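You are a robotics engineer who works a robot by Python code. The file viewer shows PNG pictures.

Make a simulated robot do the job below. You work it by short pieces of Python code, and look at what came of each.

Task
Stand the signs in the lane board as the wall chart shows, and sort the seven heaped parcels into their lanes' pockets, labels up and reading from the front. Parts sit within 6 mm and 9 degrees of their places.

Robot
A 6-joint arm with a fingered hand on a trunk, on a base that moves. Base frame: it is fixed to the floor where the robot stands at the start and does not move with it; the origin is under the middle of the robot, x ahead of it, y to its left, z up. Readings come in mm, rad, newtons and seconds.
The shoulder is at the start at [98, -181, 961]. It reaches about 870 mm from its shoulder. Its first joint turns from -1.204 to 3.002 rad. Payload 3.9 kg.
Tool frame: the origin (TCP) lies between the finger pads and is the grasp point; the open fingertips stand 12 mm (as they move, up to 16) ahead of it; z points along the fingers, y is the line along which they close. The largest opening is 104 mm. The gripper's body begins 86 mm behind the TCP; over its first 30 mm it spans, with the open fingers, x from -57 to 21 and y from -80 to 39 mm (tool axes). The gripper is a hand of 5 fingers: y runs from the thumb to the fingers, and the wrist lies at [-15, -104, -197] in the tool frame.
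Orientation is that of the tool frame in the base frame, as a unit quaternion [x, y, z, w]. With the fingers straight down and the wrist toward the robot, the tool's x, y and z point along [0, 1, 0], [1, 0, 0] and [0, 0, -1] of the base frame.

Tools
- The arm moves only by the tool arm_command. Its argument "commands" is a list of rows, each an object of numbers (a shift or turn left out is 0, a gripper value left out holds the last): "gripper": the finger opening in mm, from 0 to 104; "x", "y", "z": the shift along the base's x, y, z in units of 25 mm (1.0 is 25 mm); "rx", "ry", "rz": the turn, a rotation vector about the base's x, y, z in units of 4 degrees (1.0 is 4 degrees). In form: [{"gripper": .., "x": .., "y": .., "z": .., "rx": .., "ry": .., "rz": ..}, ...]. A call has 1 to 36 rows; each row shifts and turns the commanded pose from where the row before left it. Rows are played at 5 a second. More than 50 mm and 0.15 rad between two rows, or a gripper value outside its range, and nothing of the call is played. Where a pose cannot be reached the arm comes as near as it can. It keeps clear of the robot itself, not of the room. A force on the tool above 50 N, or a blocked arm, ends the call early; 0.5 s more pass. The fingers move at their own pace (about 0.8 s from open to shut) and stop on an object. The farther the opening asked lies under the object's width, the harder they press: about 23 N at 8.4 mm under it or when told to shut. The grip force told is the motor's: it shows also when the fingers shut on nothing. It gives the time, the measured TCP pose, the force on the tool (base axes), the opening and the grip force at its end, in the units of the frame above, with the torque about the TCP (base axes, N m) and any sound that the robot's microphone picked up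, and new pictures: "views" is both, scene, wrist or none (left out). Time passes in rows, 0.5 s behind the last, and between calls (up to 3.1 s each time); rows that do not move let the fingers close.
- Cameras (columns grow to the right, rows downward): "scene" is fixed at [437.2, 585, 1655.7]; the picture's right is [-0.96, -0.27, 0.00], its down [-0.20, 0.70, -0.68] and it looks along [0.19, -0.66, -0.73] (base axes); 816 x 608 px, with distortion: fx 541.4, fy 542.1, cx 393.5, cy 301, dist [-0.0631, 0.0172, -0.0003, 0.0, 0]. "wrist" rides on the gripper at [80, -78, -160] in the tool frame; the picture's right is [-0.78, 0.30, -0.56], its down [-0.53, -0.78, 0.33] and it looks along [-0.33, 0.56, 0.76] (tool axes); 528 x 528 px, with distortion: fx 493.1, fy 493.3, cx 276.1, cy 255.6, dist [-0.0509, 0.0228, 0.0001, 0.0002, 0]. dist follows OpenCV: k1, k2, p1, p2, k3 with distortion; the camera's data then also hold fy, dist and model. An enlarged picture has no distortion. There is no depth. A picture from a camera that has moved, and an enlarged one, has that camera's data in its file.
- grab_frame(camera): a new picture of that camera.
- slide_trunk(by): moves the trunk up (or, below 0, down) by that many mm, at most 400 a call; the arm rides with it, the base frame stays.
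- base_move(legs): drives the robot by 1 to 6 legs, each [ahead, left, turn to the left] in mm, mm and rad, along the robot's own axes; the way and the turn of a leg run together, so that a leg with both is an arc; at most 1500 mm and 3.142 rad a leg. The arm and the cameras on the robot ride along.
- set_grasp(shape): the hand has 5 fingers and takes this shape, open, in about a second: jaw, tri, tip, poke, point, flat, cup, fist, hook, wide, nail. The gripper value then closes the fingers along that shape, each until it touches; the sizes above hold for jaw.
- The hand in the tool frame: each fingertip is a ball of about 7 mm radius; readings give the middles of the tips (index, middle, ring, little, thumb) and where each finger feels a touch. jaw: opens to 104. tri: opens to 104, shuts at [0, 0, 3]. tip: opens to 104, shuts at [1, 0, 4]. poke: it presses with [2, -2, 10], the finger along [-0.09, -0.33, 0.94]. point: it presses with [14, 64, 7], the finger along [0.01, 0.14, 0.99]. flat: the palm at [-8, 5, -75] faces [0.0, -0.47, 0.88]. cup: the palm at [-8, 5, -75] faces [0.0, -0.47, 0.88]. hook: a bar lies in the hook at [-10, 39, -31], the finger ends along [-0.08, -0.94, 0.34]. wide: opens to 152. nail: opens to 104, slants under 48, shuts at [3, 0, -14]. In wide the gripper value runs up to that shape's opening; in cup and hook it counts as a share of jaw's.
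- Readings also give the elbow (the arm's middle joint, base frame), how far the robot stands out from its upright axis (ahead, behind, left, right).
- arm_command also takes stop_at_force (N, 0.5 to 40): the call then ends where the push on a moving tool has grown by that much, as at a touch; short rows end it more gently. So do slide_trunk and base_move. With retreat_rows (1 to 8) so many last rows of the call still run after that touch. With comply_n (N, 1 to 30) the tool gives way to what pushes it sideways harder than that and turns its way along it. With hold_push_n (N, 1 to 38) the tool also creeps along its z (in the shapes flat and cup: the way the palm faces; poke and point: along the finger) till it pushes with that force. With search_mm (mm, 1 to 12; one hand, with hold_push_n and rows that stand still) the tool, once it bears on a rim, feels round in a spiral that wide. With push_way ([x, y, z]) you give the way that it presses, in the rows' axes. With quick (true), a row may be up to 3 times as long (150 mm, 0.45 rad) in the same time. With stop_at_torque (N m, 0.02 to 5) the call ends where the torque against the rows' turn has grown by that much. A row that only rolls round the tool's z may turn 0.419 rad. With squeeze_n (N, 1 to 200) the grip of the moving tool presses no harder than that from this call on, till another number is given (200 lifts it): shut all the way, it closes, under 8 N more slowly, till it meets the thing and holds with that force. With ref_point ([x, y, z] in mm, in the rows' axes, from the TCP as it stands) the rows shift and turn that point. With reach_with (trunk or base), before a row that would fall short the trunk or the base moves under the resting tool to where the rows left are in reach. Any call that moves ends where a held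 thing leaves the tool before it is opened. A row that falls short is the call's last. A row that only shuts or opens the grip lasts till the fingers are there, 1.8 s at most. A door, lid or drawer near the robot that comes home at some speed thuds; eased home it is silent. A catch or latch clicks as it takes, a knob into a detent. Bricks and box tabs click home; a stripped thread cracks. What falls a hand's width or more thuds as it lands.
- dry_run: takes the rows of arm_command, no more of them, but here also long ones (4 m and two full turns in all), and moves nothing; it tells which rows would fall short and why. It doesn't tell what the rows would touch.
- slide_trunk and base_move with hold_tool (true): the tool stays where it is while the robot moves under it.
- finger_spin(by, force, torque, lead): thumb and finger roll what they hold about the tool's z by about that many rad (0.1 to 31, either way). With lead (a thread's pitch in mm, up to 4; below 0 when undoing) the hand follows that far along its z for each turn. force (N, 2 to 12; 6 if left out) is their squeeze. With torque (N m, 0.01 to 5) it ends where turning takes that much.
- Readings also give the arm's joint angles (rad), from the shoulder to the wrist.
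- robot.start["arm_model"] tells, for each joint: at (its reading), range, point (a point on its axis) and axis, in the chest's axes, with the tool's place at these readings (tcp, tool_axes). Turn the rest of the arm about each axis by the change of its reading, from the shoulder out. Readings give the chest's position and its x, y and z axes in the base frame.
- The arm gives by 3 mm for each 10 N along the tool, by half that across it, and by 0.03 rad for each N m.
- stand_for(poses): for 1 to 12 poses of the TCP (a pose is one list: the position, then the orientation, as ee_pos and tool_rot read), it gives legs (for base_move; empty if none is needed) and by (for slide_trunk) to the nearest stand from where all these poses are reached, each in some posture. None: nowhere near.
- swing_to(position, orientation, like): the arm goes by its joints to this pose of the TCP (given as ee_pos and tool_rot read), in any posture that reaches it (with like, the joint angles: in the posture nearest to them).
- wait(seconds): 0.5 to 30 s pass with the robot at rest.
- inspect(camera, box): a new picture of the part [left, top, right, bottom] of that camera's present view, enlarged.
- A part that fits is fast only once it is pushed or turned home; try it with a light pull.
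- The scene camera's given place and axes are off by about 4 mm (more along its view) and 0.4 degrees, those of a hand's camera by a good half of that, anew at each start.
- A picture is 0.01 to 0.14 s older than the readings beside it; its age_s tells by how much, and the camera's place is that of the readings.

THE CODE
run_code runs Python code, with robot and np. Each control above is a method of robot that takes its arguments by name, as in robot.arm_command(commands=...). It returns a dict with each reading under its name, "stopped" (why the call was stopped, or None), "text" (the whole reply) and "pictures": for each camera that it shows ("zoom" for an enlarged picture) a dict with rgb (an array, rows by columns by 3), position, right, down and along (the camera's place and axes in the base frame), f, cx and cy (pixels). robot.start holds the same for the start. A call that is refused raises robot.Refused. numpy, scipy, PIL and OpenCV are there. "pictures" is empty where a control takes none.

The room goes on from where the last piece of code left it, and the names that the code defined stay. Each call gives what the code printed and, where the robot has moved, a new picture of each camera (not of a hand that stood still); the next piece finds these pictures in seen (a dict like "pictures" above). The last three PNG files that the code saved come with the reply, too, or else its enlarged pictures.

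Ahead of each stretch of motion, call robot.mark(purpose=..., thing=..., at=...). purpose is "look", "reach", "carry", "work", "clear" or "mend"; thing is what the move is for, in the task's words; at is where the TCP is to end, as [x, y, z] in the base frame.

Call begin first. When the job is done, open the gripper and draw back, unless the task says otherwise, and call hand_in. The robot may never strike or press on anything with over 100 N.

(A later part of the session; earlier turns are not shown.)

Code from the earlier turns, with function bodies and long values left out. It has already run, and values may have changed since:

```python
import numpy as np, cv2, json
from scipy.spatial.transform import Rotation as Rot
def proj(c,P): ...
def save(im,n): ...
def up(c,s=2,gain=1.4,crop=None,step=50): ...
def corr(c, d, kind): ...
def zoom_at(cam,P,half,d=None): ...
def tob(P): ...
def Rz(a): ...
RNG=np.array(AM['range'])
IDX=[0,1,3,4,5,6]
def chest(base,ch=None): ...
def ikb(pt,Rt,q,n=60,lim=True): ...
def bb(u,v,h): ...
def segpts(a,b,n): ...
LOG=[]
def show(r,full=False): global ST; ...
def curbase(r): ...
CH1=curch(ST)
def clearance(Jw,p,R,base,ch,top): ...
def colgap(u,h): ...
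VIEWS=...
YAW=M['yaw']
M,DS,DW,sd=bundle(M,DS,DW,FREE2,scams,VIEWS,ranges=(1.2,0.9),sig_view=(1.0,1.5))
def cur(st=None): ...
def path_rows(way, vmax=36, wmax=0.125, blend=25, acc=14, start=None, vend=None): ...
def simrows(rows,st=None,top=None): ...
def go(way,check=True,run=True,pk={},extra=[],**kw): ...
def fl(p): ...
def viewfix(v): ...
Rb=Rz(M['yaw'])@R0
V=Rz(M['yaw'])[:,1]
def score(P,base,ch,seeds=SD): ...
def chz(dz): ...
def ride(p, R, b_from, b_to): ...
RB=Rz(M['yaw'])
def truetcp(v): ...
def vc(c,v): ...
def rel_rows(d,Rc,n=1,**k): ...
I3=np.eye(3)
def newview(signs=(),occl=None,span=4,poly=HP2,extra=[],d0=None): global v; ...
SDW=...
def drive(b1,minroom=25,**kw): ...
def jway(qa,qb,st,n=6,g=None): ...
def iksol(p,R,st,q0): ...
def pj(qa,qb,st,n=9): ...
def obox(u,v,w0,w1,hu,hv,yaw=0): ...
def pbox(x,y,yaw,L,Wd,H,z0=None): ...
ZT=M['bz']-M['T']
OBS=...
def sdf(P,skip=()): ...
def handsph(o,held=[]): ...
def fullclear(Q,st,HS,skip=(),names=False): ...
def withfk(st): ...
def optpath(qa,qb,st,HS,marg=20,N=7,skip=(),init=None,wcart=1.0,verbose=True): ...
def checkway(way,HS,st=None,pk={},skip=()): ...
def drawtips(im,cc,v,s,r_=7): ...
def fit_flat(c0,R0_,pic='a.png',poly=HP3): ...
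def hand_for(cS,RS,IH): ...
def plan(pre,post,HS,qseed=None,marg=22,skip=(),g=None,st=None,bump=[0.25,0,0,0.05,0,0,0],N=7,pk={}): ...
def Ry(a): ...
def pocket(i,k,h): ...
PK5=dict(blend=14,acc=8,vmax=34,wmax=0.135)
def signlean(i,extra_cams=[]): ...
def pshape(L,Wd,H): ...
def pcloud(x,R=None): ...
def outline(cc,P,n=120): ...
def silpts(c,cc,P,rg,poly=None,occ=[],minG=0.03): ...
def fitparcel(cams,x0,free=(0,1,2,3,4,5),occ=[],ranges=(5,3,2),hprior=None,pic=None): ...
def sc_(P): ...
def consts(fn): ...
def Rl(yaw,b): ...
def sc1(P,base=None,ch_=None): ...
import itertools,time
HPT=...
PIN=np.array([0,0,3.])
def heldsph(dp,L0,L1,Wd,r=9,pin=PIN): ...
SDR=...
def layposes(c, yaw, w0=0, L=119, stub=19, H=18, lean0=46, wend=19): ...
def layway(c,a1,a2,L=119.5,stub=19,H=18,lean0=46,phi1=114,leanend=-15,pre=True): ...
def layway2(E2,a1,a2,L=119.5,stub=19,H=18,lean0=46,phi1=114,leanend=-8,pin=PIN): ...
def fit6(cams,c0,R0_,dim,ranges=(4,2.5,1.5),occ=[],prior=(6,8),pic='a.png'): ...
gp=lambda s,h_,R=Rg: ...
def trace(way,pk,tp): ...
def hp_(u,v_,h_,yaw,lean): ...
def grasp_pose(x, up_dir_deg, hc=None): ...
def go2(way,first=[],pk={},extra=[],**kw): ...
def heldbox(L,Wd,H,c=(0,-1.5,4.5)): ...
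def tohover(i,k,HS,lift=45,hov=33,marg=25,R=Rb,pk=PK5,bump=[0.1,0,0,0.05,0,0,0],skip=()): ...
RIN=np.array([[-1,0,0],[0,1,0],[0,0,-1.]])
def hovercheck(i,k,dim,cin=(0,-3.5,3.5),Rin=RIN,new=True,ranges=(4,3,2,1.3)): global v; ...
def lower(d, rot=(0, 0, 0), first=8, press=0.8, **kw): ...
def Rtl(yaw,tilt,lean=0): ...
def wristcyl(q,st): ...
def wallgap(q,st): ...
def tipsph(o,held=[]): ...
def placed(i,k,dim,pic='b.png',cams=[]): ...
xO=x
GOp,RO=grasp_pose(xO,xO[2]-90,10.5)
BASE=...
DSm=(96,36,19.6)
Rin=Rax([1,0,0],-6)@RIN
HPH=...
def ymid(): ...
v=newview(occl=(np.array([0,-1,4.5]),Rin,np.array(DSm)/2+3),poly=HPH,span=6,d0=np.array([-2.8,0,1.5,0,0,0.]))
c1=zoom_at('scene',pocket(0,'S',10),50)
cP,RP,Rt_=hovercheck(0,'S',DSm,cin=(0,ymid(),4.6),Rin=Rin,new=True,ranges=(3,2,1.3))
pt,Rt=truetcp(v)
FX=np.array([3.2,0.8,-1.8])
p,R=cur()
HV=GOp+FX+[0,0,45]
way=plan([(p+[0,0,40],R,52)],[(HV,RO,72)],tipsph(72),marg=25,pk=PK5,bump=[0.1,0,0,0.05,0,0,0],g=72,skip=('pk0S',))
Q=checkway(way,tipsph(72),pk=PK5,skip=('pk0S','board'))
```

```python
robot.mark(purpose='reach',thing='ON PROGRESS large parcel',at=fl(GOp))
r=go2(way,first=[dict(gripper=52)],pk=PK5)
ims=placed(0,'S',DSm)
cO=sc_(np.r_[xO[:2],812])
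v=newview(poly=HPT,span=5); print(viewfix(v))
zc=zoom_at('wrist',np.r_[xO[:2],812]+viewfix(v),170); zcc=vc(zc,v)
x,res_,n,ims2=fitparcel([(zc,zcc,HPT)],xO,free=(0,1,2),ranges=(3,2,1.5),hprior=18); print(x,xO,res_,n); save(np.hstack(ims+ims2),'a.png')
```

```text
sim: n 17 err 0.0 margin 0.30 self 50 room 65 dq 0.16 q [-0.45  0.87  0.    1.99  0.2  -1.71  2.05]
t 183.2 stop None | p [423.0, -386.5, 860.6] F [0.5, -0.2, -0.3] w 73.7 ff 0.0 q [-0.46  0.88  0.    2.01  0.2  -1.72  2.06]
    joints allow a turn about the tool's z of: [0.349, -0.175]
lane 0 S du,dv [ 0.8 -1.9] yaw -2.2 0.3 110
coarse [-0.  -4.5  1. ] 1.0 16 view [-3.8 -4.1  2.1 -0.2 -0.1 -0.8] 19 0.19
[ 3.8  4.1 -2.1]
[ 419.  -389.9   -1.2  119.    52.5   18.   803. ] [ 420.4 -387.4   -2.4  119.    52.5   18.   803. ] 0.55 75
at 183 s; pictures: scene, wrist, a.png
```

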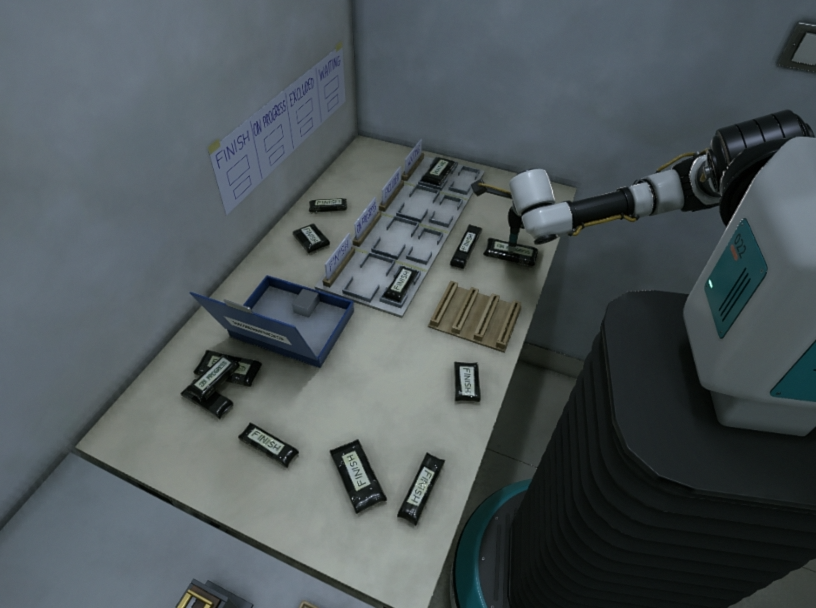

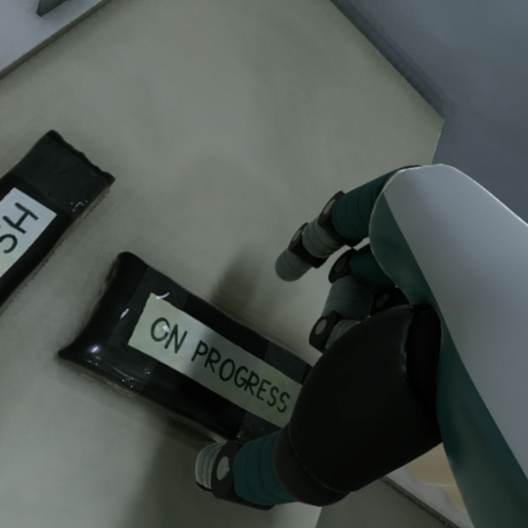

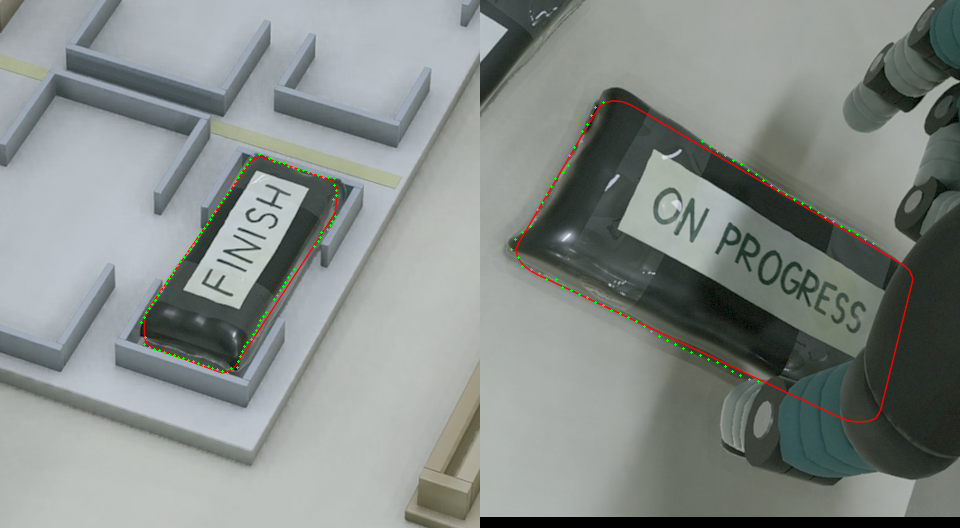

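```python
VIEWS[-1]['d'][:3]=[-3.4,-1.2,1.8]
p,R=cur(); G=p+[-0.4,0.8,-46.0]
r=go2([(G,RO,69)],pk=dict(acc=7,vmax=20,vend=4),extra=[dict(gripper=0),{}],squeeze_n=6); print(r['fingertips'])
OBS.pop('opL',None); HL=tipsph(50,heldbox(120,54,18))
p,R=cur(); T=pocket(1,'L',33)-Rb@PIN+FX+Rb@[0,2.5,0]
way=plan([(p+[0,0,48],R,None)],[(T+[0,0,18],Rb,None),(T,Rb,None)],HL,marg=25,pk=PK5,bump=[0.1,0,0,0.05,0,0,0]); trace(way,PK5,PIN)
```

```text
sim: n 8 err 0.0 margin 0.31 self 160 room 52 dq 0.05 q [-0.37  0.68  0.    1.84  0.03 -1.63  1.93]
t 186.6 stop None | p [423.5, -385.8, 814.5] F [0.5, -0.2, 0.6] w 48.1 ff 5.8 q [-0.37  0.68  0.    1.85  0.03 -1.64  1.93]
    mean force: [0.08, 0.28, 0.08]
    touch: [[0.8, 23.7, 4.5], -, -, -, [0.1, -29.6, 4.2]]
    joints allow a turn about the tool's z of: [0.698, -0.873]
[[-0.2, 28.6, 4.4], [-9.2, -2.8, -54.0], [-24.8, -5.7, -61.7], [-36.2, -7.5, -68.0], [-0.2, -34.5, 3.1]]
opt cost 2.2 min clear mid 25 self 148 len 275 [[-214.0, 14.0, 56.0], [-161.0, 25.0, 55.0], [-111.0, 38.0, 56.0], [-63.0, 50.0, 56.0], [-18.0, 63.0, 55.0]]
check: rows 17 ikerr 0.0 dq 0.17 margin 0.29 min clear -2 to table (sphere 19, halfrow 0) self 142
[-255.    7.   11.] [-255.    7.    8.] 
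[-255.    7.   26.] [-255.    7.   23.] 
[-252.    7.   48.] [-252.    7.   45.] 
[-227.   12.   54.] [-227.   12.   51.] 
[-201.   16.   55.] [-201.   17.   52.] 
[-177.   22.   55.] [-177.   22.   53.] 
[-154.   27.   55.] [-154.   27.   52.] 
[-132.   32.   55.] [-132.   33.   52.] 
[-110.   38.   56.] [-111.   38.   53.] 
[-89.  43.  56.] [-90.  43.  53.] 
[-69.  49.  56.] [-69.  49.  53.] 
[-49.  54.  56.] [-49.  54.  53.] 
[-29.  60.  55.] [-29.  60.  52.] 
[-10.  66.  54.] [-10.  66.  51.] 
[ 3. 71. 52.] [ 3. 71. 49.] 
[11. 73. 42.] [11. 73. 39.] 
[11. 73. 34.] [11. 73. 31.]
at 187 s; pictures: scene, wrist
```

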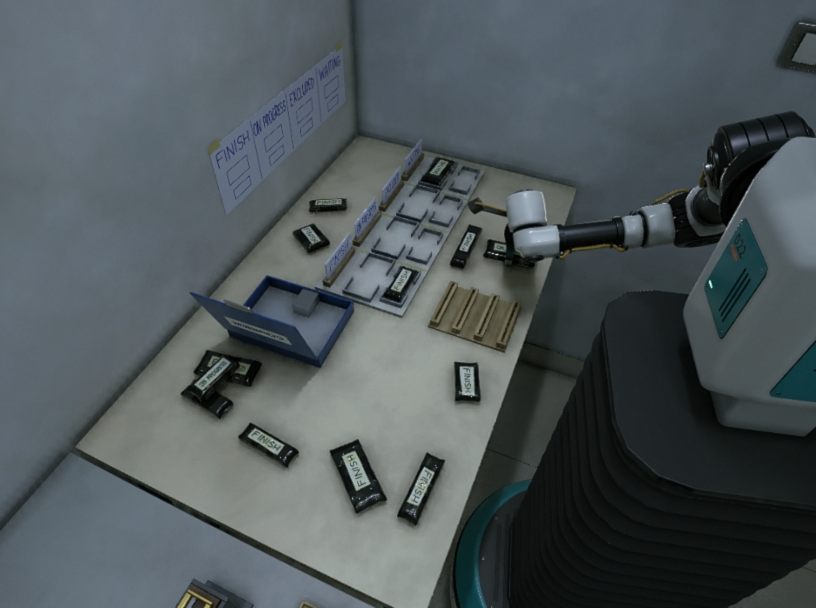

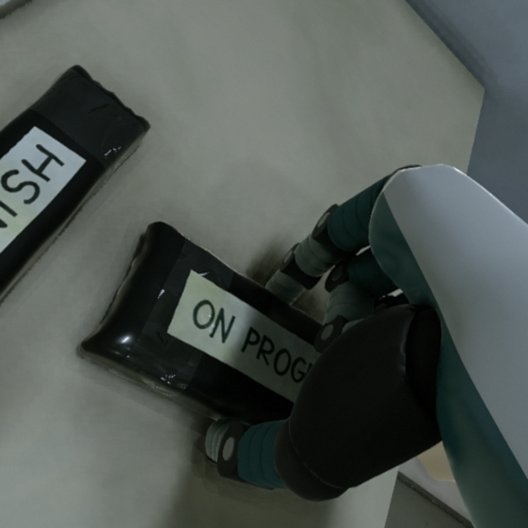

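```python
robot.mark(purpose='carry',thing='ON PROGRESS large parcel',at=fl(pocket(1,'L',13)))
r=go(way,pk=PK5); print(r['fingertips'])
HPHS=HPH.copy(); HPHL=np.array([[262,275],[300,228],[340,185],[400,160],[450,158],[528,215],[528,528],[330,528],[225,490],[200,445],[205,410],[280,418],[300,370],[305,325],[322,300],[285,305]],np.float32); HPH=HPHL
DL=(119,52.5,18)
def measure(i,k,dim,Rin=RIN,zin=4.3,xin=0):
    cP,RP,Rt_=hovercheck(i,k,dim,cin=(xin,ymid(),zin),Rin=Rin,new=True,ranges=(3,2,1.3))
    pt,Rt=truetcp(v); d=RB.T@(pt+Rt@[xin,ymid(),zin]-pocket(i,k,dim[2]/2)); print('by pinch',d.round(1),np.degrees(RB.T@Rot.from_matrix(Rt@Rin@Rt_.T).as_rotvec()).round(1)); return d
d=measure(1,'L',DL)
```

```text
sim: n 17 err 0.0 margin 0.30 self 142 room 59 dq 0.17 q [ 0.39  0.58  0.    1.17  0.51 -0.97  0.04]
t 191.3 stop None | p [695.5, -356.9, 843.2] F [-0.5, -0.1, -0.3] w 47.7 ff 5.9 q [ 0.36  0.59  0.    1.22  0.5  -0.97  0.07]
    touch: [[-0.3, 24.3, 4.4], -, -, -, [-0.3, -29.8, 3.9]]
    joints allow a turn about the tool's z of: [1.571, -0.873]
[[-0.2, 28.6, 4.4], [-8.9, -2.0, -58.9], [-25.4, -3.5, -66.4], [-37.4, -4.8, -71.3], [-0.2, -34.5, 3.1]]
coarse [-0.8  0.4 -0.4] 0.9 458 view [-4.3 -0.6  1.3 -0.4 -0.1  0.5] 416 0.13
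fit6 [ 0.7 -1.9 -0.1  1.8 -0.5  0.4] 0.45 129
fix [ 4.3  0.6 -1.3] offset uvw [-1.7 -0.3 20.2] rot about u,v,w [ 1.8 -0.6  0.2] in hand [-1.8 -1.9  4.4]
by pinch [-2.7  1.5 20.3] [-0.  -0.3 -0.2]
at 191 s; pictures: scene, wrist, a.png
```

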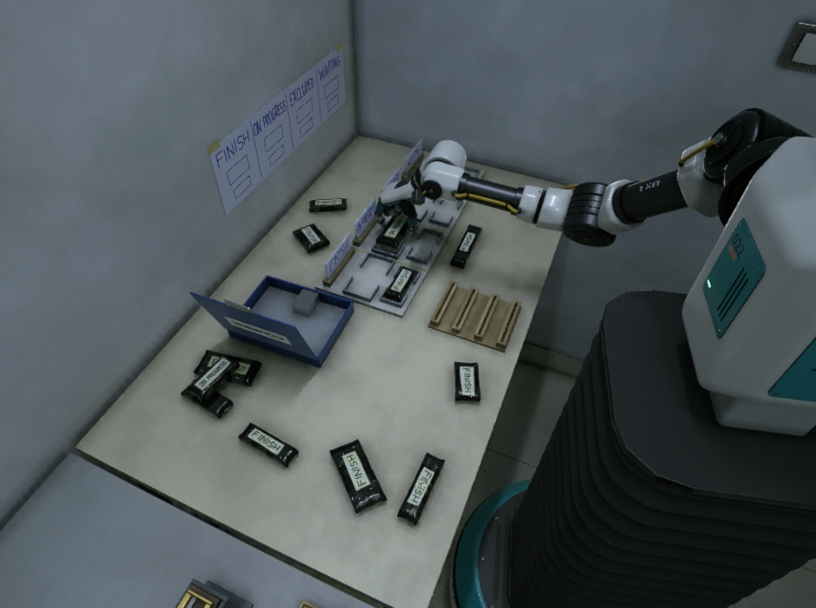

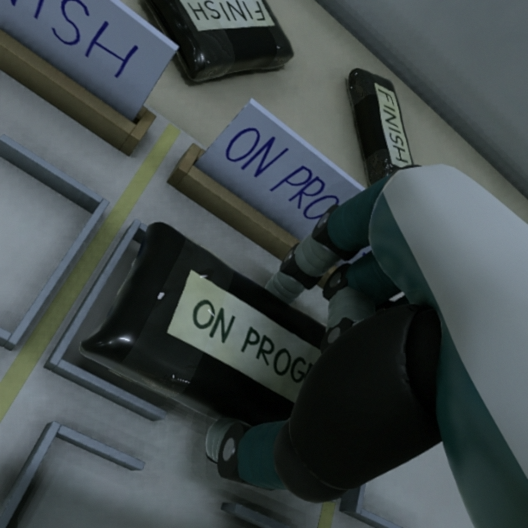

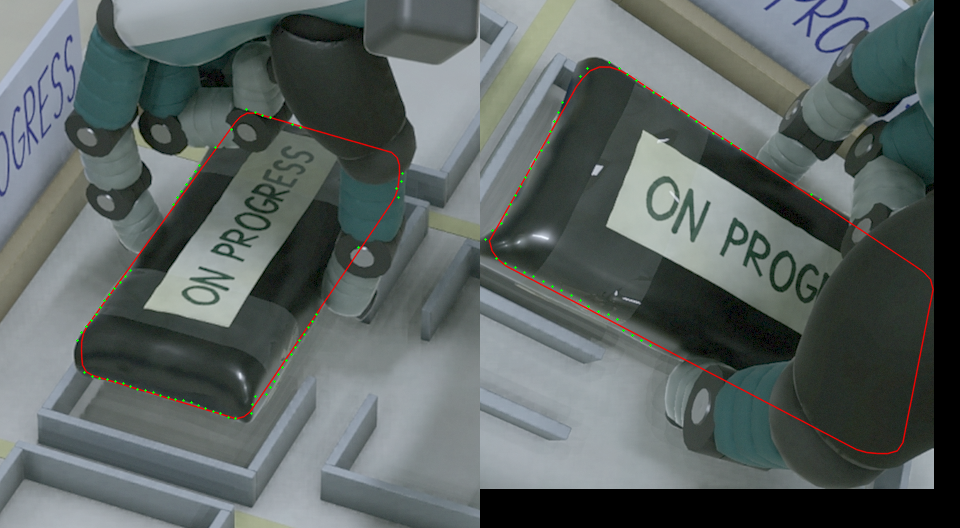

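```python
r=lower((-1.8,0.4,20.3),(0,0,0),first=6,press=0.2)
c1=zoom_at('scene',pocket(1,'L',10),50); save(up(c1,1,1.8),'a.png'); print(tob(cur()[0]))
```

```text
t 192.9 stop None | p [697.3, -359.8, 824.8] F [-0.9, 0.4, -0.4] w 47.7 ff 6.3 q [ 0.38  0.56  0.    1.14  0.5  -0.92  0.04]
    mean force: [-0.14, -0.09, -0.98]
    touch: [[0.3, 24.1, 3.8], -, -, -, [0.5, -29.1, 3.3]]
    joints allow a turn about the tool's z of: [1.571, -0.698]
went down 18.4 of 20.3
[11.7 72.1 13.9]
at 193 s; pictures: scene, wrist, a.png
```

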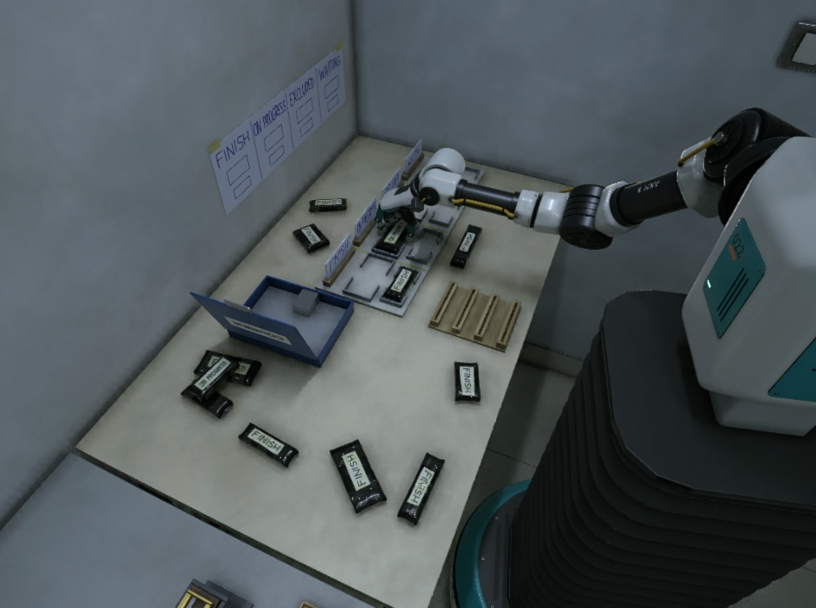

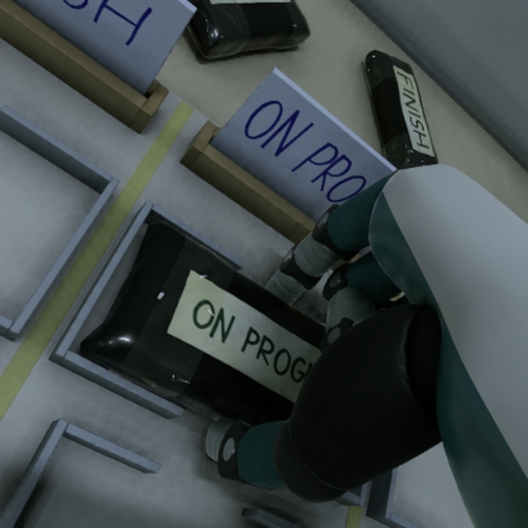

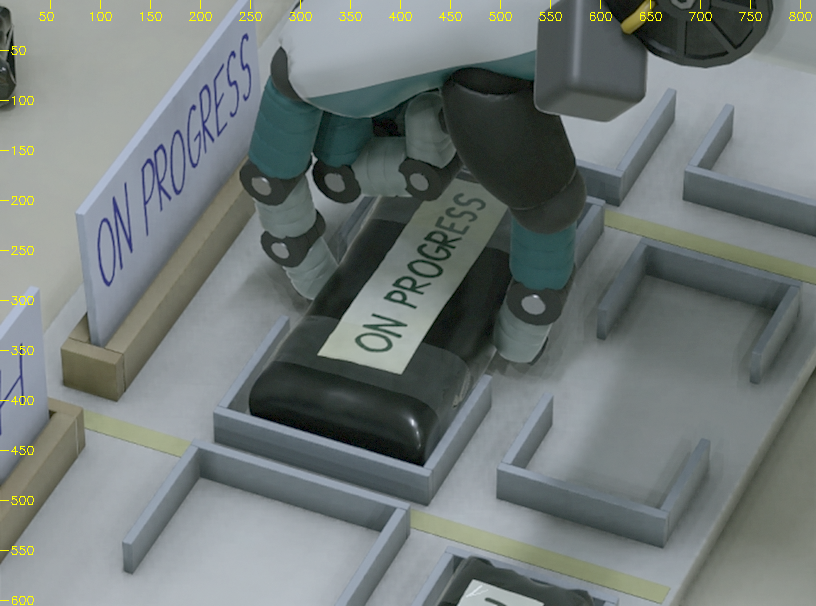

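```python
cB=zoom_at('scene',[910,125,820],62); cBc=corr(cB,DS,0)
xB1,res_,n,im1=fitparcel([(cB,cBc,None)],[912,128,73,96,36,19.6,ZT+19],free=(0,1,2),ranges=(10,6,4,2),hprior=19.6); print(xB1,res_,n)
xB2,res_,n,im2=fitparcel([(cB,cBc,None)],[905,88,0,119,52.5,18,ZT],free=(0,1,2),ranges=(10,6,4,2),hprior=18,occ=[pcloud(xB1)]); print(xB2,res_,n)
xB3,res_,n,im3=fitparcel([(cB,cBc,None)],[908,165,-17,96,36,19.6,ZT],free=(0,1,2),ranges=(10,6,4,2),hprior=19.6,occ=[pcloud(xB1)]); print(xB3,res_,n)
c5=sc_([594,225,812]); x5,res_,n,im5=fitparcel([c5],[594,225,-49.5,119,52.5,18,ZT],free=(0,1,2),ranges=(5,3,2),hprior=18); print(x5,res_,n)
save(np.vstack([np.hstack(im1+im2),np.hstack(im3+im5)]),'a.png')
for x_ in(xB1,xB2,xB3,x5): print(tob(np.r_[x_[:2],x_[6]]).round(1),round(x_[2]-YAW,1))
print(sorted(set((round(l['chest position'][2]),round(l['chest axes'][0][2],2)) for l in LOG)))
```

```text
[905.9 124.3  76.1  96.   36.   19.6 822. ] 0.87 94
[900.4  89.9   1.7 119.   52.5  18.  803. ] 0.5 91
[903.4 161.5 -16.8  96.   36.   19.6 803. ] 0.35 96
[594.7 226.6 -49.2 119.   52.5  18.  803. ] 0.39 119
[148.5 581.2  11.1] 84.4
[148.  546.3  -7.9] 10.0
[140.6 617.7  -7.9] -8.5
[-174.2  637.6   -7.9] -40.9
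[(1299, -0.01), (1300, -0.01), (1301, -0.01)]
at 193 s; pictures: a.png
```

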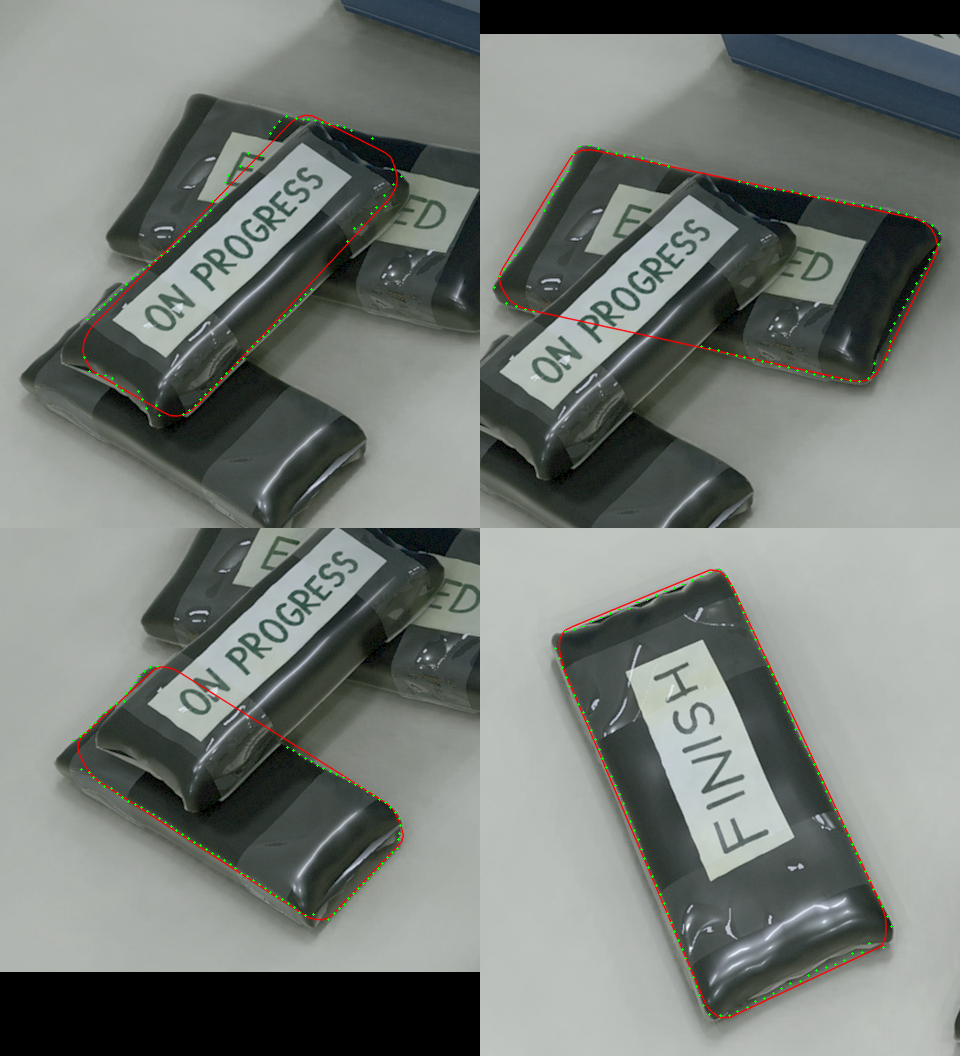

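```python
xB1=np.array([907.5,127.5,73,96,36,19.6,ZT+18.5])
def pinpose(P,R): return (np.array(P,float)-R@PIN,R)
yB1=xB1[2]-90-YAW; yB2=xB2[2]-90-YAW; yB3=xB3[2]-90-YAW; y5=x5[2]+90-YAW; print(yB1,yB2,yB3,y5)
gB1=np.r_[xB1[:2],ZT+29]; gB2=np.r_[xB2[:2],ZT+10.5]; gB3=np.r_[xB3[:2],ZT+10.5]-Rz(xB3[2])@[30,0,0]; g5=np.r_[x5[:2],ZT+10.5]
PB=[pinpose(gB1,Ry(yB1)),pinpose(gB1+[0,0,45],Ry(yB1)),pinpose(gB2,Rl(yB2,-28)),pinpose(gB2+[0,0,40]+V*20,Rl(yB2,-28)),pinpose(gB3,Rl(yB3,-40)),pinpose(gB3+[0,0,45],Rl(yB3,-40)),
    pinpose(g5,Ry(y5)),pinpose(pocket(0,'L',10),Rb),pinpose(pocket(1,'S',10),Rb),pinpose(pocket(2,'L',10),Rl(0,-28)),pinpose(pocket(2,'S',10),Rb),pinpose(pocket(3,'S',10),Rb)]
RES=[]; t0=time.time()
for h_ in(15,30,45,60,75):
  u_=-351-26-(351+colgap(-351,h_)+0)*0+colgap(-351,h_)
  for v_,dz in itertools.product((260,340,420,500),(0,-120)):
    s,q=score(PB,bb(u_,v_,h_),chz(dz),SDW); RES.append(((round(u_),v_,h_,dz),s))
for k,s in RES: print(k,s.round().astype(int))
```

```text
-8.697164190513158 -80.03159101789096 -98.53684765061489 49.071542782668445
(-545, 260, 15, 0) [-401 -441 -477 -514 -613 -580 -514  -85   20   28   46   41]
(-545, 260, 15, -120) [-167 -167 -406 -375 -528 -497 -184  -68   -5   28  -68 -144]
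(-545, 340, 15, 0) [-371 -316 -399 -410 -525 -488 -436  -32   46   28   46   46]
(-545, 340, 15, -120) [ -86  -97 -308 -294 -428 -394 -539  -50   46   16 -152  -72]
(-545, 420, 15, 0) [-252  -45 -233 -271 -424 -387 -330   41   46  -22   46   46]
(-545, 420, 15, -120) [ -29  -87 -173 -158 -317 -279 -511  -40  -82   28 -202  -30]
(-545, 500, 15, 0) [ -30  -34 -144 -155 -291 -262 -212   46   46 -126   46 -116]
(-545, 500, 15, -120) [  -9   -4  -25  -21 -182 -141 -536   11 -151  -56  -64  -25]
(-554, 260, 30, 0) [-287 -278 -420 -232 -529 -481 -256   -4   46    7  -47  -79]
(-554, 260, 30, -120) [ -78  -74 -256 -227 -398 -348 -373  -60  -58 -103 -213 -141]
(-554, 340, 30, 0) [-255  -51 -338 -278 -440 -388 -213   46   46   28  -72 -170]
(-554, 340, 30, -120) [ -33  -26 -155 -122 -300 -235 -334  -29 -156  -96 -255 -159]
(-554, 420, 30, 0) [ -29  -30 -220 -182 -352 -294 -149   46  -49  -22  -69   23]
(-554, 420, 30, -120) [ -16   -4  -42  -45 -194 -142 -257  -22 -245  -42 -181  -52]
(-554, 500, 30, 0) [  -3   -4  -33  -33 -219 -145  -65   46  -64  -89  -72 -126]
(-554, 500, 30, -120) [ -19   -4    5    9  -68   -8 -149 -137 -249  -35 -163  -34]
(-558, 260, 45, 0) [ -72  -58 -204 -207 -408 -347  -88   46  -42 -289 -342 -357]
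(-558, 260, 45, -120) [ -41  -33  -59  -61 -188 -136 -157   31 -164 -295 -273 -302]
(-558, 340, 45, 0) [ -30  -34 -141  -56 -326 -250  -60   46 -150  -69 -341 -362]
(-558, 340, 45, -120) [ -21   -4  -92  -22 -126  -96 -130  -77 -157 -240 -327 -193]
(-558, 420, 45, 0) [  -5   -4  -92  -35 -210 -116 -154  -43 -270  -36 -360  -24]
(-558, 420, 45, -120) [ -30   -4    0    9  -31  -41  -78 -153 -288 -168 -269 -199]
(-558, 500, 45, 0) [ -12   -4    5    9  -51  -15 -115  -82 -142 -139 -384 -151]
(-558, 500, 45, -120) [ -33   -4   -1    9    6   35 -150 -268 -359 -168 -236 -184]
(-555, 260, 60, 0) [ -56  -53  -62  -58 -118 -104 -108   46 -229 -464 -578 -617]
(-555, 260, 60, -120) [ -23   -4  -25  -28  -81  -68  -87 -115 -159 -221 -388 -602]
(-555, 340, 60, 0) [ -10   -4  -23  -49  -78  -60 -117  -93 -270  -93 -595 -700]
(-555, 340, 60, -120) [ -37   -4  -10    9  -37  -27 -132 -205 -274 -394 -489 -292]
(-555, 420, 60, 0) [ -18   -4   -4    9  -46  -29  -83 -238 -452  -62 -623 -842]
(-555, 420, 60, -120) [ -43   -7   -9    8    6   17 -103 -227 -403 -180 -605 -603]
(-555, 500, 60, 0) [ -19   -4   -5    9    6   29  -22 -404 -653 -143 -765 -404]
(-555, 500, 60, -120) [ -40   -4  -12    0  -10   -3  -40 -251 -510 -272 -221 -286]
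(-546, 260, 75, 0) [ -11   -4  -27  -22  -96  -80  -55 -120 -377 -679 -758 -636]
(-546, 260, 75, -120) [ -38   -4  -19    0  -51  -34  -61 -155 -360 -623 -543 -503]
(-546, 340, 75, 0) [ -18   -4  -13    9  -56  -40  -32 -290 -642 -216 -632 -450]
(-546, 340, 75, -120) [ -39   -4  -22  -16    6    1  -75 -248 -486 -692 -612 -671]
(-546, 420, 75, 0) [ -11   -4  -19    5  -34    4    6 -445 -756 -284 -441 -470]
(-546, 420, 75, -120) [ -24  -66  -31  -42  -34  -64  -57 -341 -557 -664 -667 -624]
(-546, 500, 75, 0) [  -3  -78  -21    9  -31    0   38 -535 -496 -182 -449 -560]
(-546, 500, 75, -120) [-125 -182  -55  -53  -65 -102  -60 -461 -630 -349 -602 -662]
at 193 s; pictures: none, as the robot has not moved
```

```python
print(robot.start['trunk travel left (down, up)'],robot.start['stands out'],robot.start['chest position'],ST['stands out'])
cs=robot.grab_frame(camera='scene')['pictures']['scene']; cc=corr(cs,DS,0); im=up(cs,2,1.5)
b=curbase(ST); t=np.linspace(0,2*np.pi,120)[:,None]
for r_,z_,col in((284,200,(255,0,0)),(284,50,(0,255,0))):
    P_=np.c_[b[0]+r_*np.cos(t),b[1]+r_*np.sin(t),np.full(len(t),z_)]; cv2.polylines(im,[((proj(cc,P_)+.25)*16).astype(np.int32)],True,col,1,cv2.LINE_AA,3)
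c_,hf,R_=OBS['lid']; print(tob(c_),hf,(RB.T@R_).round(2))
cr=np.array(list(itertools.product((-1,1),repeat=3)))*hf@R_.T+c_
for i in range(8):
    for j in range(i):
        if bin(i^j).count('1')==1: cv2.line(im,tuple(((proj(cc,cr[i])+.25)*16).astype(int)),tuple(((proj(cc,cr[j])+.25)*16).astype(int)),(255,255,0),1,cv2.LINE_AA,3)
save(im,'a.png')
```

```text
[-93.0, 364.0] [294.0, 284.0, 284.0, 574.0] [61.6, -3.7, 973.4] [579.0, 315.0, 291.0, 582.0]
[ 92. 496.  97.] [104.   3.  82.] [[ 1.  -0.  -0. ]
 [ 0.   0.9  0.3]
 [ 0.  -0.3  0.9]]
at 193 s; pictures: a.png
```

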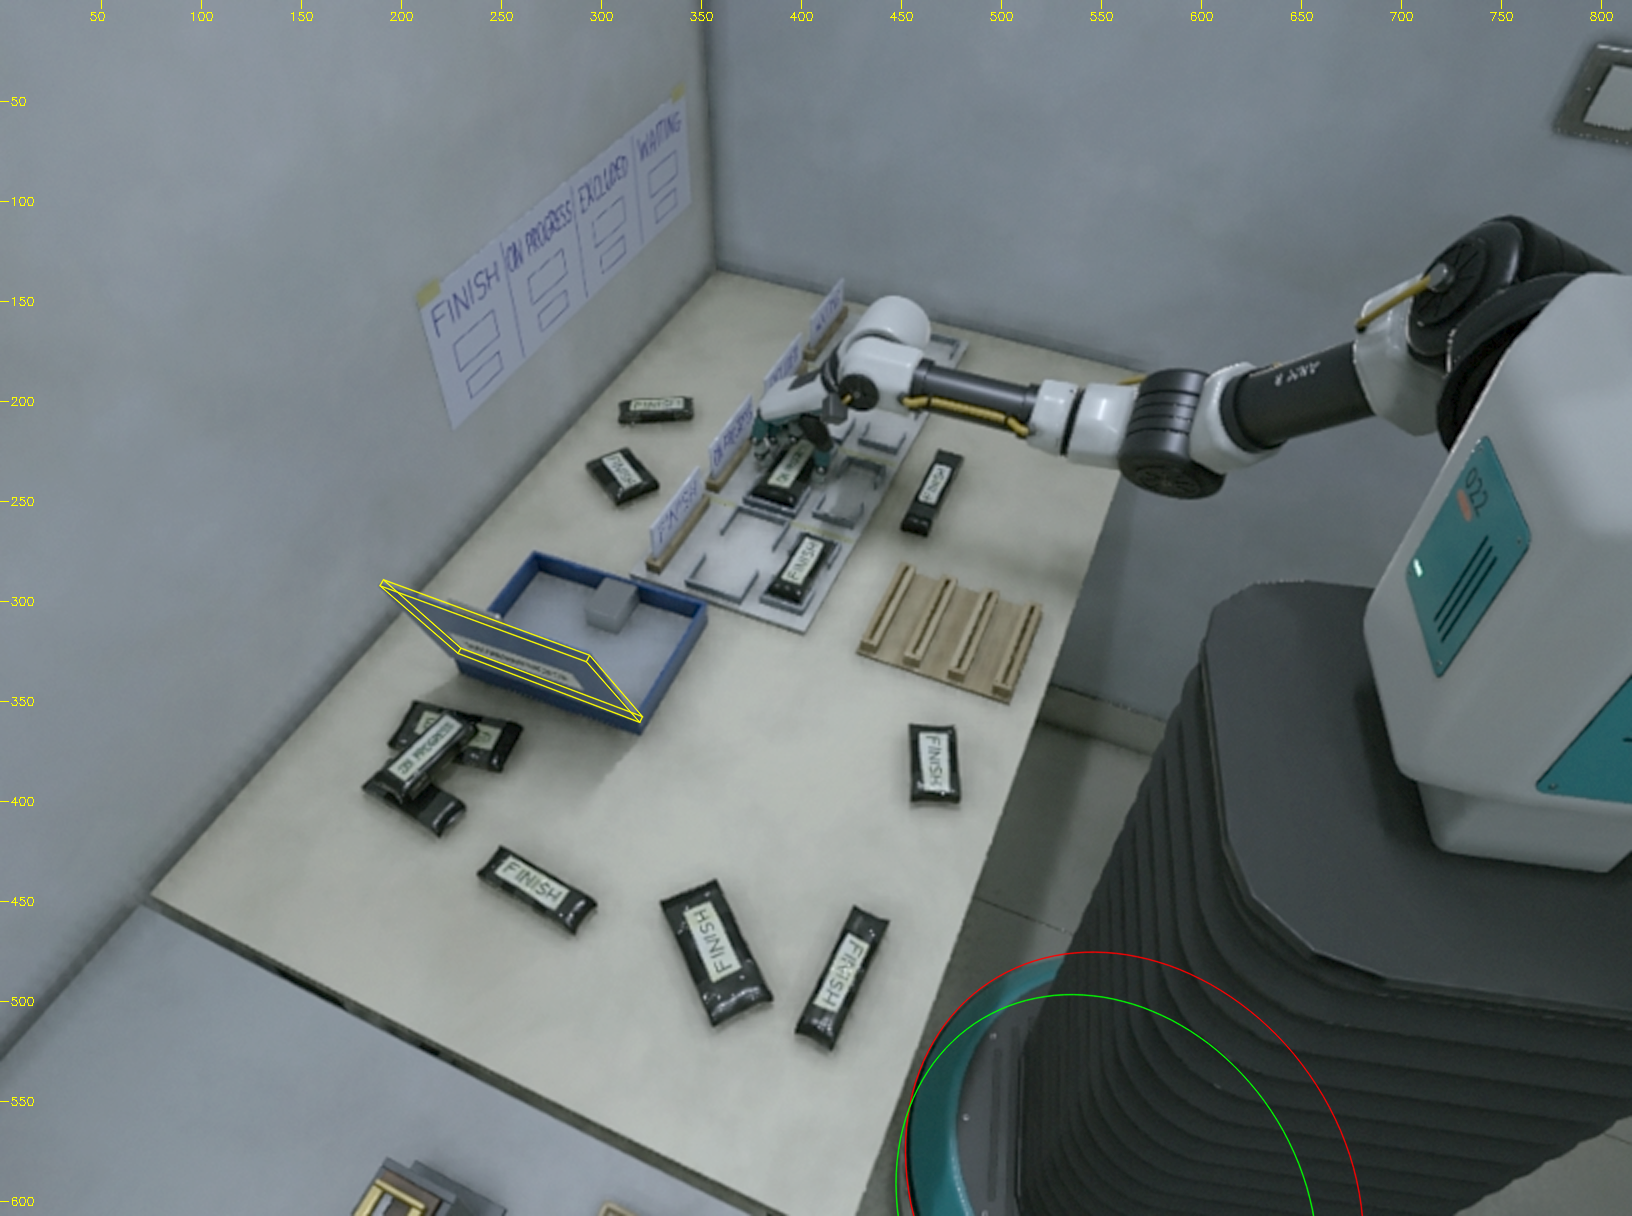

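```python
OBS.pop('heapB',None); OBS['pk1L']=obox(M['uL'],72,0,18,27,60)
def score2(P,base,ch,HS,seeds=SDW,skip=('table',)):
    pc,Rc=chest(base,ch); k=len(seeds); p=np.repeat(np.array([a for a,b in P],float),k,0); R=np.repeat(np.array([b for a,b in P]),k,0)
    q,e,J=ikb((p-pc)@Rc,Rc.T@R,np.tile(seeds,(len(P),1)),n=35)
    st={'robot x, y, heading':[base[0],base[1],np.radians(base[2])],'chest position':list(pc),'chest axes':Rc.T.tolist()}
    Jw=J@Rc.T+pc; s,_=clearance(Jw,p,R,base,ch,ch[0][2]-224)
    A=np.concatenate([segpts(Jw[:,1],Jw[:,3],4)[:,2:],segpts(Jw[:,3],Jw[:,5],5)[:,1:],Jw[:,6:7]],1); rad=np.r_[[60,80,60,50,50,55,42],HS[:,3]]
    Pp=np.concatenate([A,p[:,None]+np.einsum('nij,kj->nki',R,HS[:,:3])],1); keep=('lid','box','wallR','wallB')
    D=(sdf(Pp,[n for n in OBS if n not in keep])-rad[None,:,None]).min((1,2)); D=np.minimum(D,(sdf(A,[n for n in OBS if n!='table'])[...,0]-rad[:7]).min(1)-15)
    mg=np.minimum(q-RNG[:,0],RNG[:,1]-q); mg[:,3]=np.minimum(mg[:,3],q[:,3]-0.4); mg[:,1]=np.minimum(mg[:,1],1.45-q[:,1]); mg[:,5]=np.minimum(mg[:,5],-q[:,5]-0.15); mg=mg[:,IDX].min(1)
    sc=np.where(e<1.5,np.minimum(np.minimum(s+10,D),mg*200),-e-20).reshape(-1,k); i=sc.argmax(1)+np.arange(len(P))*k
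    return sc.max(1),q[i],np.c_[s[i],D[i],mg[i]*200]
HE=tipsph(66)
PB=[pinpose(gB1,Rl(yB1,l)) for l in(0,15,28)]+[pinpose(gB1+[0,0,45]+V*10,Rl(yB1,15))]+[pinpose(gB2,Rl(yB2,l)) for l in(-15,-28)]+[pinpose(gB2+[0,0,40]+V*25,Rl(yB2,-28)),pinpose(gB3,Rl(yB3,-40)),pinpose(gB3+[0,0,45],Rl(yB3,-40))]+[pinpose(g5,Rl(y5,l)) for l in(-28,0,28)]
for h_,v_,dz in itertools.product((35,45,55,65),(480,520),(0,-80)):
    u_=-351-26+colgap(-351,h_); s,q,dd=score2(PB,bb(u_,v_,h_),chz(dz),HE); print((round(u_),v_,h_,dz),s.round().astype(int))
```

```text
(-556, 480, 35, 0) [  11  -71 -183    8  -37  -46   -9 -216 -129  -62  -43 -160]
(-556, 480, 35, -80) [   0   38  -25   32    1    6   16  -64  -29  -70  -95 -273]
(-556, 520, 35, 0) [  11   25  -84   32  -24    6   16 -134  -35  -20 -155 -132]
(-556, 520, 35, -80) [  -2   38   22   32    5    6   16    2   46  -14  -44 -243]
(-558, 480, 45, 0) [   7   38  -24   32  -18    6   16  -70  -34    8 -130  -85]
(-558, 480, 45, -80) [ -10   31   45   32    5    6   16   16   50    4 -156 -163]
(-558, 520, 45, 0) [  5  38  14  32   5   6  16 -39  25  54 -97 -61]
(-558, 520, 45, -80) [ -11   31   52   32    5    6   16   47   51   23 -116 -135]
(-556, 480, 55, 0) [   0   33   42   32    5    6   16  -34   20   78  -71 -147]
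(-556, 480, 55, -80) [-17  15  37  27   5   6  16  39  32  43 -82 -79]
(-556, 520, 55, 0) [  -1   32   55   32    5    6   16   10   35   80  -34 -146]
(-556, 520, 55, -80) [-17  12  36  23   5   6  16  44  26  37 -31 -57]
(-553, 480, 65, 0) [   0   21   38   32    5    6   16    2   22   80  -10 -128]
(-553, 480, 65, -80) [ -11   -7   15    8  -14   -2   14   24    4   43    4 -149]
(-553, 520, 65, 0) [   6   20   34   32    5    4   16    9   26   59   29 -112]
(-553, 520, 65, -80) [   4   -8    9   10  -18   -6    9   17  -27  -40   10 -145]
at 193 s; pictures: none, as the robot has not moved
```

```python
for h_,v_ in((45,520),(50,520),(55,520),(60,520)):
    u_=-351-26+colgap(-351,h_)
    P_=[pinpose(g5,Rl(y5,l)) for l in(-30,-20,-10)]+[pinpose(g5+[0,0,50],Rl(y5,-25))]+[pinpose(pocket(0,'L',z_),Rl(0,l)) for l in(-30,-20,-10,0) for z_ in(10,55)]+[pinpose(gB3,Rl(yB3,l)) for l in(-40,-44)]
    s,q,dd=score2(P_,bb(u_,v_,h_),CH1,HE,SDR); print((round(u_),v_,h_),s.round().astype(int),q[4].round(2),dd[4].round())
P_=[pinpose(pocket(0,'L',z_),Rl(0,-25)) for z_ in(10,55)]+[pinpose(pocket(1,'S',z_),Rl(0,18)) for z_ in(10,55)]+[pinpose(pocket(2,'L',z_),Rl(0,-25)) for z_ in(10,55)]+[pinpose(pocket(i,'S',z_),Rb) for i in(2,3) for z_ in(10,55)]
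for bs in[(-556,520,35),(-556,520,25),(-556,520,15),(-556,480,25),(-556,460,15),(-556,420,20),(-556,380,15),(-556,380,5),(-556,340,10)]:
    s,q,dd=score2(P_,bb(*bs),CH1,HE,SDR); print(bs,s.round().astype(int))
```

```text
(-558, 520, 45) [  63   15  -41   58  -52  -85 -133  -95 -114 -111  -79 -124  -39  -34] [-1.1  1.2  0.   1.4  0.9  0.4  1.3] [ 278.   76. -114.]
(-557, 520, 50) [  81   51   -6   53 -250 -217 -178 -152 -116 -136 -127 -146    2  -33] [-1.1  1.6  0.   1.4 -1.3 -0.8  3. ] [308.  82. -28.]
(-556, 520, 55) [  81   72   29   48 -348 -156 -295 -283 -125 -260 -170 -158   10  -24] [-0.9  0.8  0.   2.4 -0.2 -1.6  2. ] [130.  89.  27.]
(-555, 520, 60) [  79   69   62   47 -305 -305 -273 -237 -151 -237 -269 -254   12    0] [-1.1  1.4  0.   0.7  2.9 -0.8 -1.5] [316.  89.   0.]
(-556, 520, 35) [ -13  -62 -102 -144  -91  -94 -181 -100 -162 -117]
(-556, 520, 25) [  52   14  -26  -87 -151 -103    6  -39  -80  -64]
(-556, 520, 15) [  89   94  114   75 -139 -104   61   13 -104 -139]
(-556, 480, 25) [ 71  52  52 -71 -94 -64 -25 -57 -62 -40]
(-556, 460, 15) [ 89  94 114 126 -67 -26  58 -28 -71 -22]
(-556, 420, 20) [ 89  94 114 109  40  60  -6 -51  53   9]
(-556, 380, 15) [ 81  94  88 108  96  84  76 -23  62  16]
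(-556, 380, 5) [ 21  26  11  17  52 110 117 123  69  69]
(-556, 340, 10) [ 14  20   5  11  96 120 117  99  69  58]
at 193 s; pictures: none, as the robot has not moved
```

```python
RES=[]
for u_,v_,h_,l in itertools.product((-620,-660,-700),(520,560,600,640),(20,27,34),(-28,-15)):
    if np.hypot(u_+320,v_-705)<315: continue
    P_=[pinpose(g5+[0,0,z_],Rl(y5,l)) for z_ in(0,50)]+[pinpose(pocket(0,'L',z_),Rl(0,l)) for z_ in(10,55)]
    s,q,dd=score2(P_,bb(u_,v_,h_),CH1,HE,SDW); RES.append(((u_,v_,h_,l),s,q))
RES.sort(key=lambda r:-r[1].min())
for k,s,q in RES[:14]: print(k,s.round().astype(int),q[0].round(1),q[3].round(1))
```

```text
(-660, 640, 27, -15) [53 68 56 81] [ 0.   0.3  0.   1.8  0.7 -1.3 -0.2] [ 0.2  1.   0.   1.   1.4 -0.8 -0.1]
(-700, 600, 34, -15) [75 92 47 70] [ 0.1  0.4  0.   1.7  0.7 -1.2 -0.2] [ 0.1  1.1  0.   0.9  1.5 -0.7 -0.1]
(-700, 520, 34, -28) [46 55 78 78] [ 0.3  0.2  0.   1.5  0.8 -1.2 -0.2] [ 0.1  1.1  0.   1.   1.6 -0.7  0. ]
(-660, 560, 34, -28) [64 79 76 42] [ 0.1  0.3  0.   1.7  0.9 -1.2 -0.1] [-0.3  1.2  0.   1.1  2.  -0.5 -0.1]
(-620, 600, 27, -28) [41 54 85 55] [ 0.   0.2  0.   1.8  0.9 -1.3 -0.2] [-0.1  1.2  0.   1.1  1.9 -0.6 -0.2]
(-660, 600, 34, -28) [84 99 39 48] [-0.   0.4  0.   1.7  1.  -1.1 -0.1] [-0.1  1.2  0.   0.9  2.1 -0.7 -0.3]
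(-700, 560, 34, -15) [39 50 89 73] [ 0.2  0.2  0.   1.7  0.6 -1.2 -0.2] [-0.   1.1  0.   1.1  1.3 -0.7  0.2]
(-660, 640, 34, -15) [101 100  71  36] [-0.1  0.5  0.   1.9  0.8 -1.1 -0.1] [-0.3  1.3  0.   1.   1.9 -0.5 -0.2]
(-660, 600, 34, -15) [66 84 70 30] [-0.   0.3  0.   1.8  0.7 -1.2 -0.1] [-0.4  1.3  0.   1.2  1.7 -0.4  0.1]
(-660, 520, 34, -28) [28 37 78 44] [ 0.1  0.2  0.   1.6  0.8 -1.2 -0.1] [-0.3  1.2  0.   1.3  1.8 -0.4  0.1]
(-660, 560, 34, -15) [23 33 73 35] [ 0.   0.2  0.   1.8  0.6 -1.2 -0.1] [-0.4  1.3  0.   1.3  1.3 -0.4  0.5]
(-700, 520, 27, -28) [17 19 38 94] [ 0.4  0.1  0.   1.4  0.7 -1.3 -0.3] [ 0.4  0.9  0.   0.9  1.3 -0.9 -0.1]
(-660, 560, 27, -28) [16 23 89 88] [ 0.2  0.2  0.   1.6  0.8 -1.3 -0.2] [ 0.1  1.   0.   1.1  1.5 -0.8 -0. ]
(-660, 600, 27, -15) [11 19 89 84] [ 0.1  0.2  0.   1.8  0.6 -1.3 -0.3] [ 0.1  1.   0.   1.1  1.3 -0.7  0.1]
at 193 s; pictures: none, as the robot has not moved
```

```python
b3=bb(-650,590,29); R5=Rl(y5,-24); G5=g5-R5@PIN
s,q,dd=score2([pinpose(g5+[0,0,z_],R5) for z_ in(0,50)]+[pinpose(pocket(0,'L',z_),Rl(0,-24)) for z_ in(10,55)],b3,CH1,HE); print(s.round(),q.round(1))
pr,Rr=ride(G5+FX+[0,0,55],R5,b3,curbase(ST)); print(tob(pr))
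p,R=cur(); way=[(p+[0,0,44],R,66),(pr,Rr,72)]
Q=checkway(way,tipsph(72),pk=PK5,skip=('pk1L','board','table')); print(Q[-1].round(2))
for k in('s4','s5','s6','s7'): print(k,tob(OBS[k][0]).round(),OBS[k][1])
```

```text
[42. 54. 89. 64.] [[ 0.1  0.3  0.   1.7  0.8 -1.3 -0.2]
 [ 0.1  0.3  0.   1.9  0.8 -1.4 -0.1]
 [ 0.1  1.   0.   0.9  1.6 -0.7 -0.2]
 [-0.1  1.1  0.   1.1  1.7 -0.7 -0.1]]
[-151.5  371.1   58.5]
check: rows 15 ikerr 0.0 dq 0.11 margin 0.62 min clear 8 to sign1 (sphere 3, halfrow 1) self 42
[ 0.1  0.3  0.   1.9  0.8 -1.4 -0.1]
s4 [-279.  391.    3.] [42.7 22.3 11. ]
s5 [-172.  636.    3.] [60.3 26.6 11. ]
s6 [-277.  616.    3.] [59.8 16.3 11. ]
s7 [ -9. 652.   3.] [52.8 17.7 11. ]
at 193 s; pictures: none, as the robot has not moved
```

```python
way=[(p+[0,0,44],R,66),(pr,Rr,72)]
robot.mark(purpose='reach',thing='FINISH large parcel',at=fl(G5))
rows=rel_rows([0,0,-1.8],I3,1)+[dict(gripper=66)]+path_rows(way,start=(p-[0,0,1.8],R),**PK5)
w=simrows(rows); print(robot.dry_run(commands=rows)['text'].split('\n')[0])
r=show(robot.arm_command(commands=rows))
ims=placed(1,'L',DL); save(ims[0],'a.png')
if not r['stopped']:
    r=drive(b3); BASE+=1; print(tob(cur()[0]))
```

```text
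sim: n 17 err 0.0 margin 0.63 self 43 room 60 dq 0.11 q [ 0.1   0.28  0.    1.88  0.8  -1.38 -0.07]
every row is in reach
t 198.2 stop None | p [578.9, -39.7, 868.4] F [-0.4, 0.1, 0.7] w 75.2 ff 0.1 q [ 0.1   0.27  0.    1.87  0.79 -1.38 -0.07]
    joints allow a turn about the tool's z of: [1.222, -1.396]
lane 1 L du,dv [-0.6 -3.3] yaw 0.1 0.46 111
drive: room 88 column 109
t 200.3 stop None | p [599.1, 228.9, 867.6] F [-0.6, -0.2, -0.5] w 75.2 ff 0.1 q [ 0.1   0.27  0.    1.87  0.79 -1.38 -0.07]
base at [-652.3  590.6] 28.9
[-170.2  640.5   56.7]
at 200 s; pictures: scene, wrist, a.png
```

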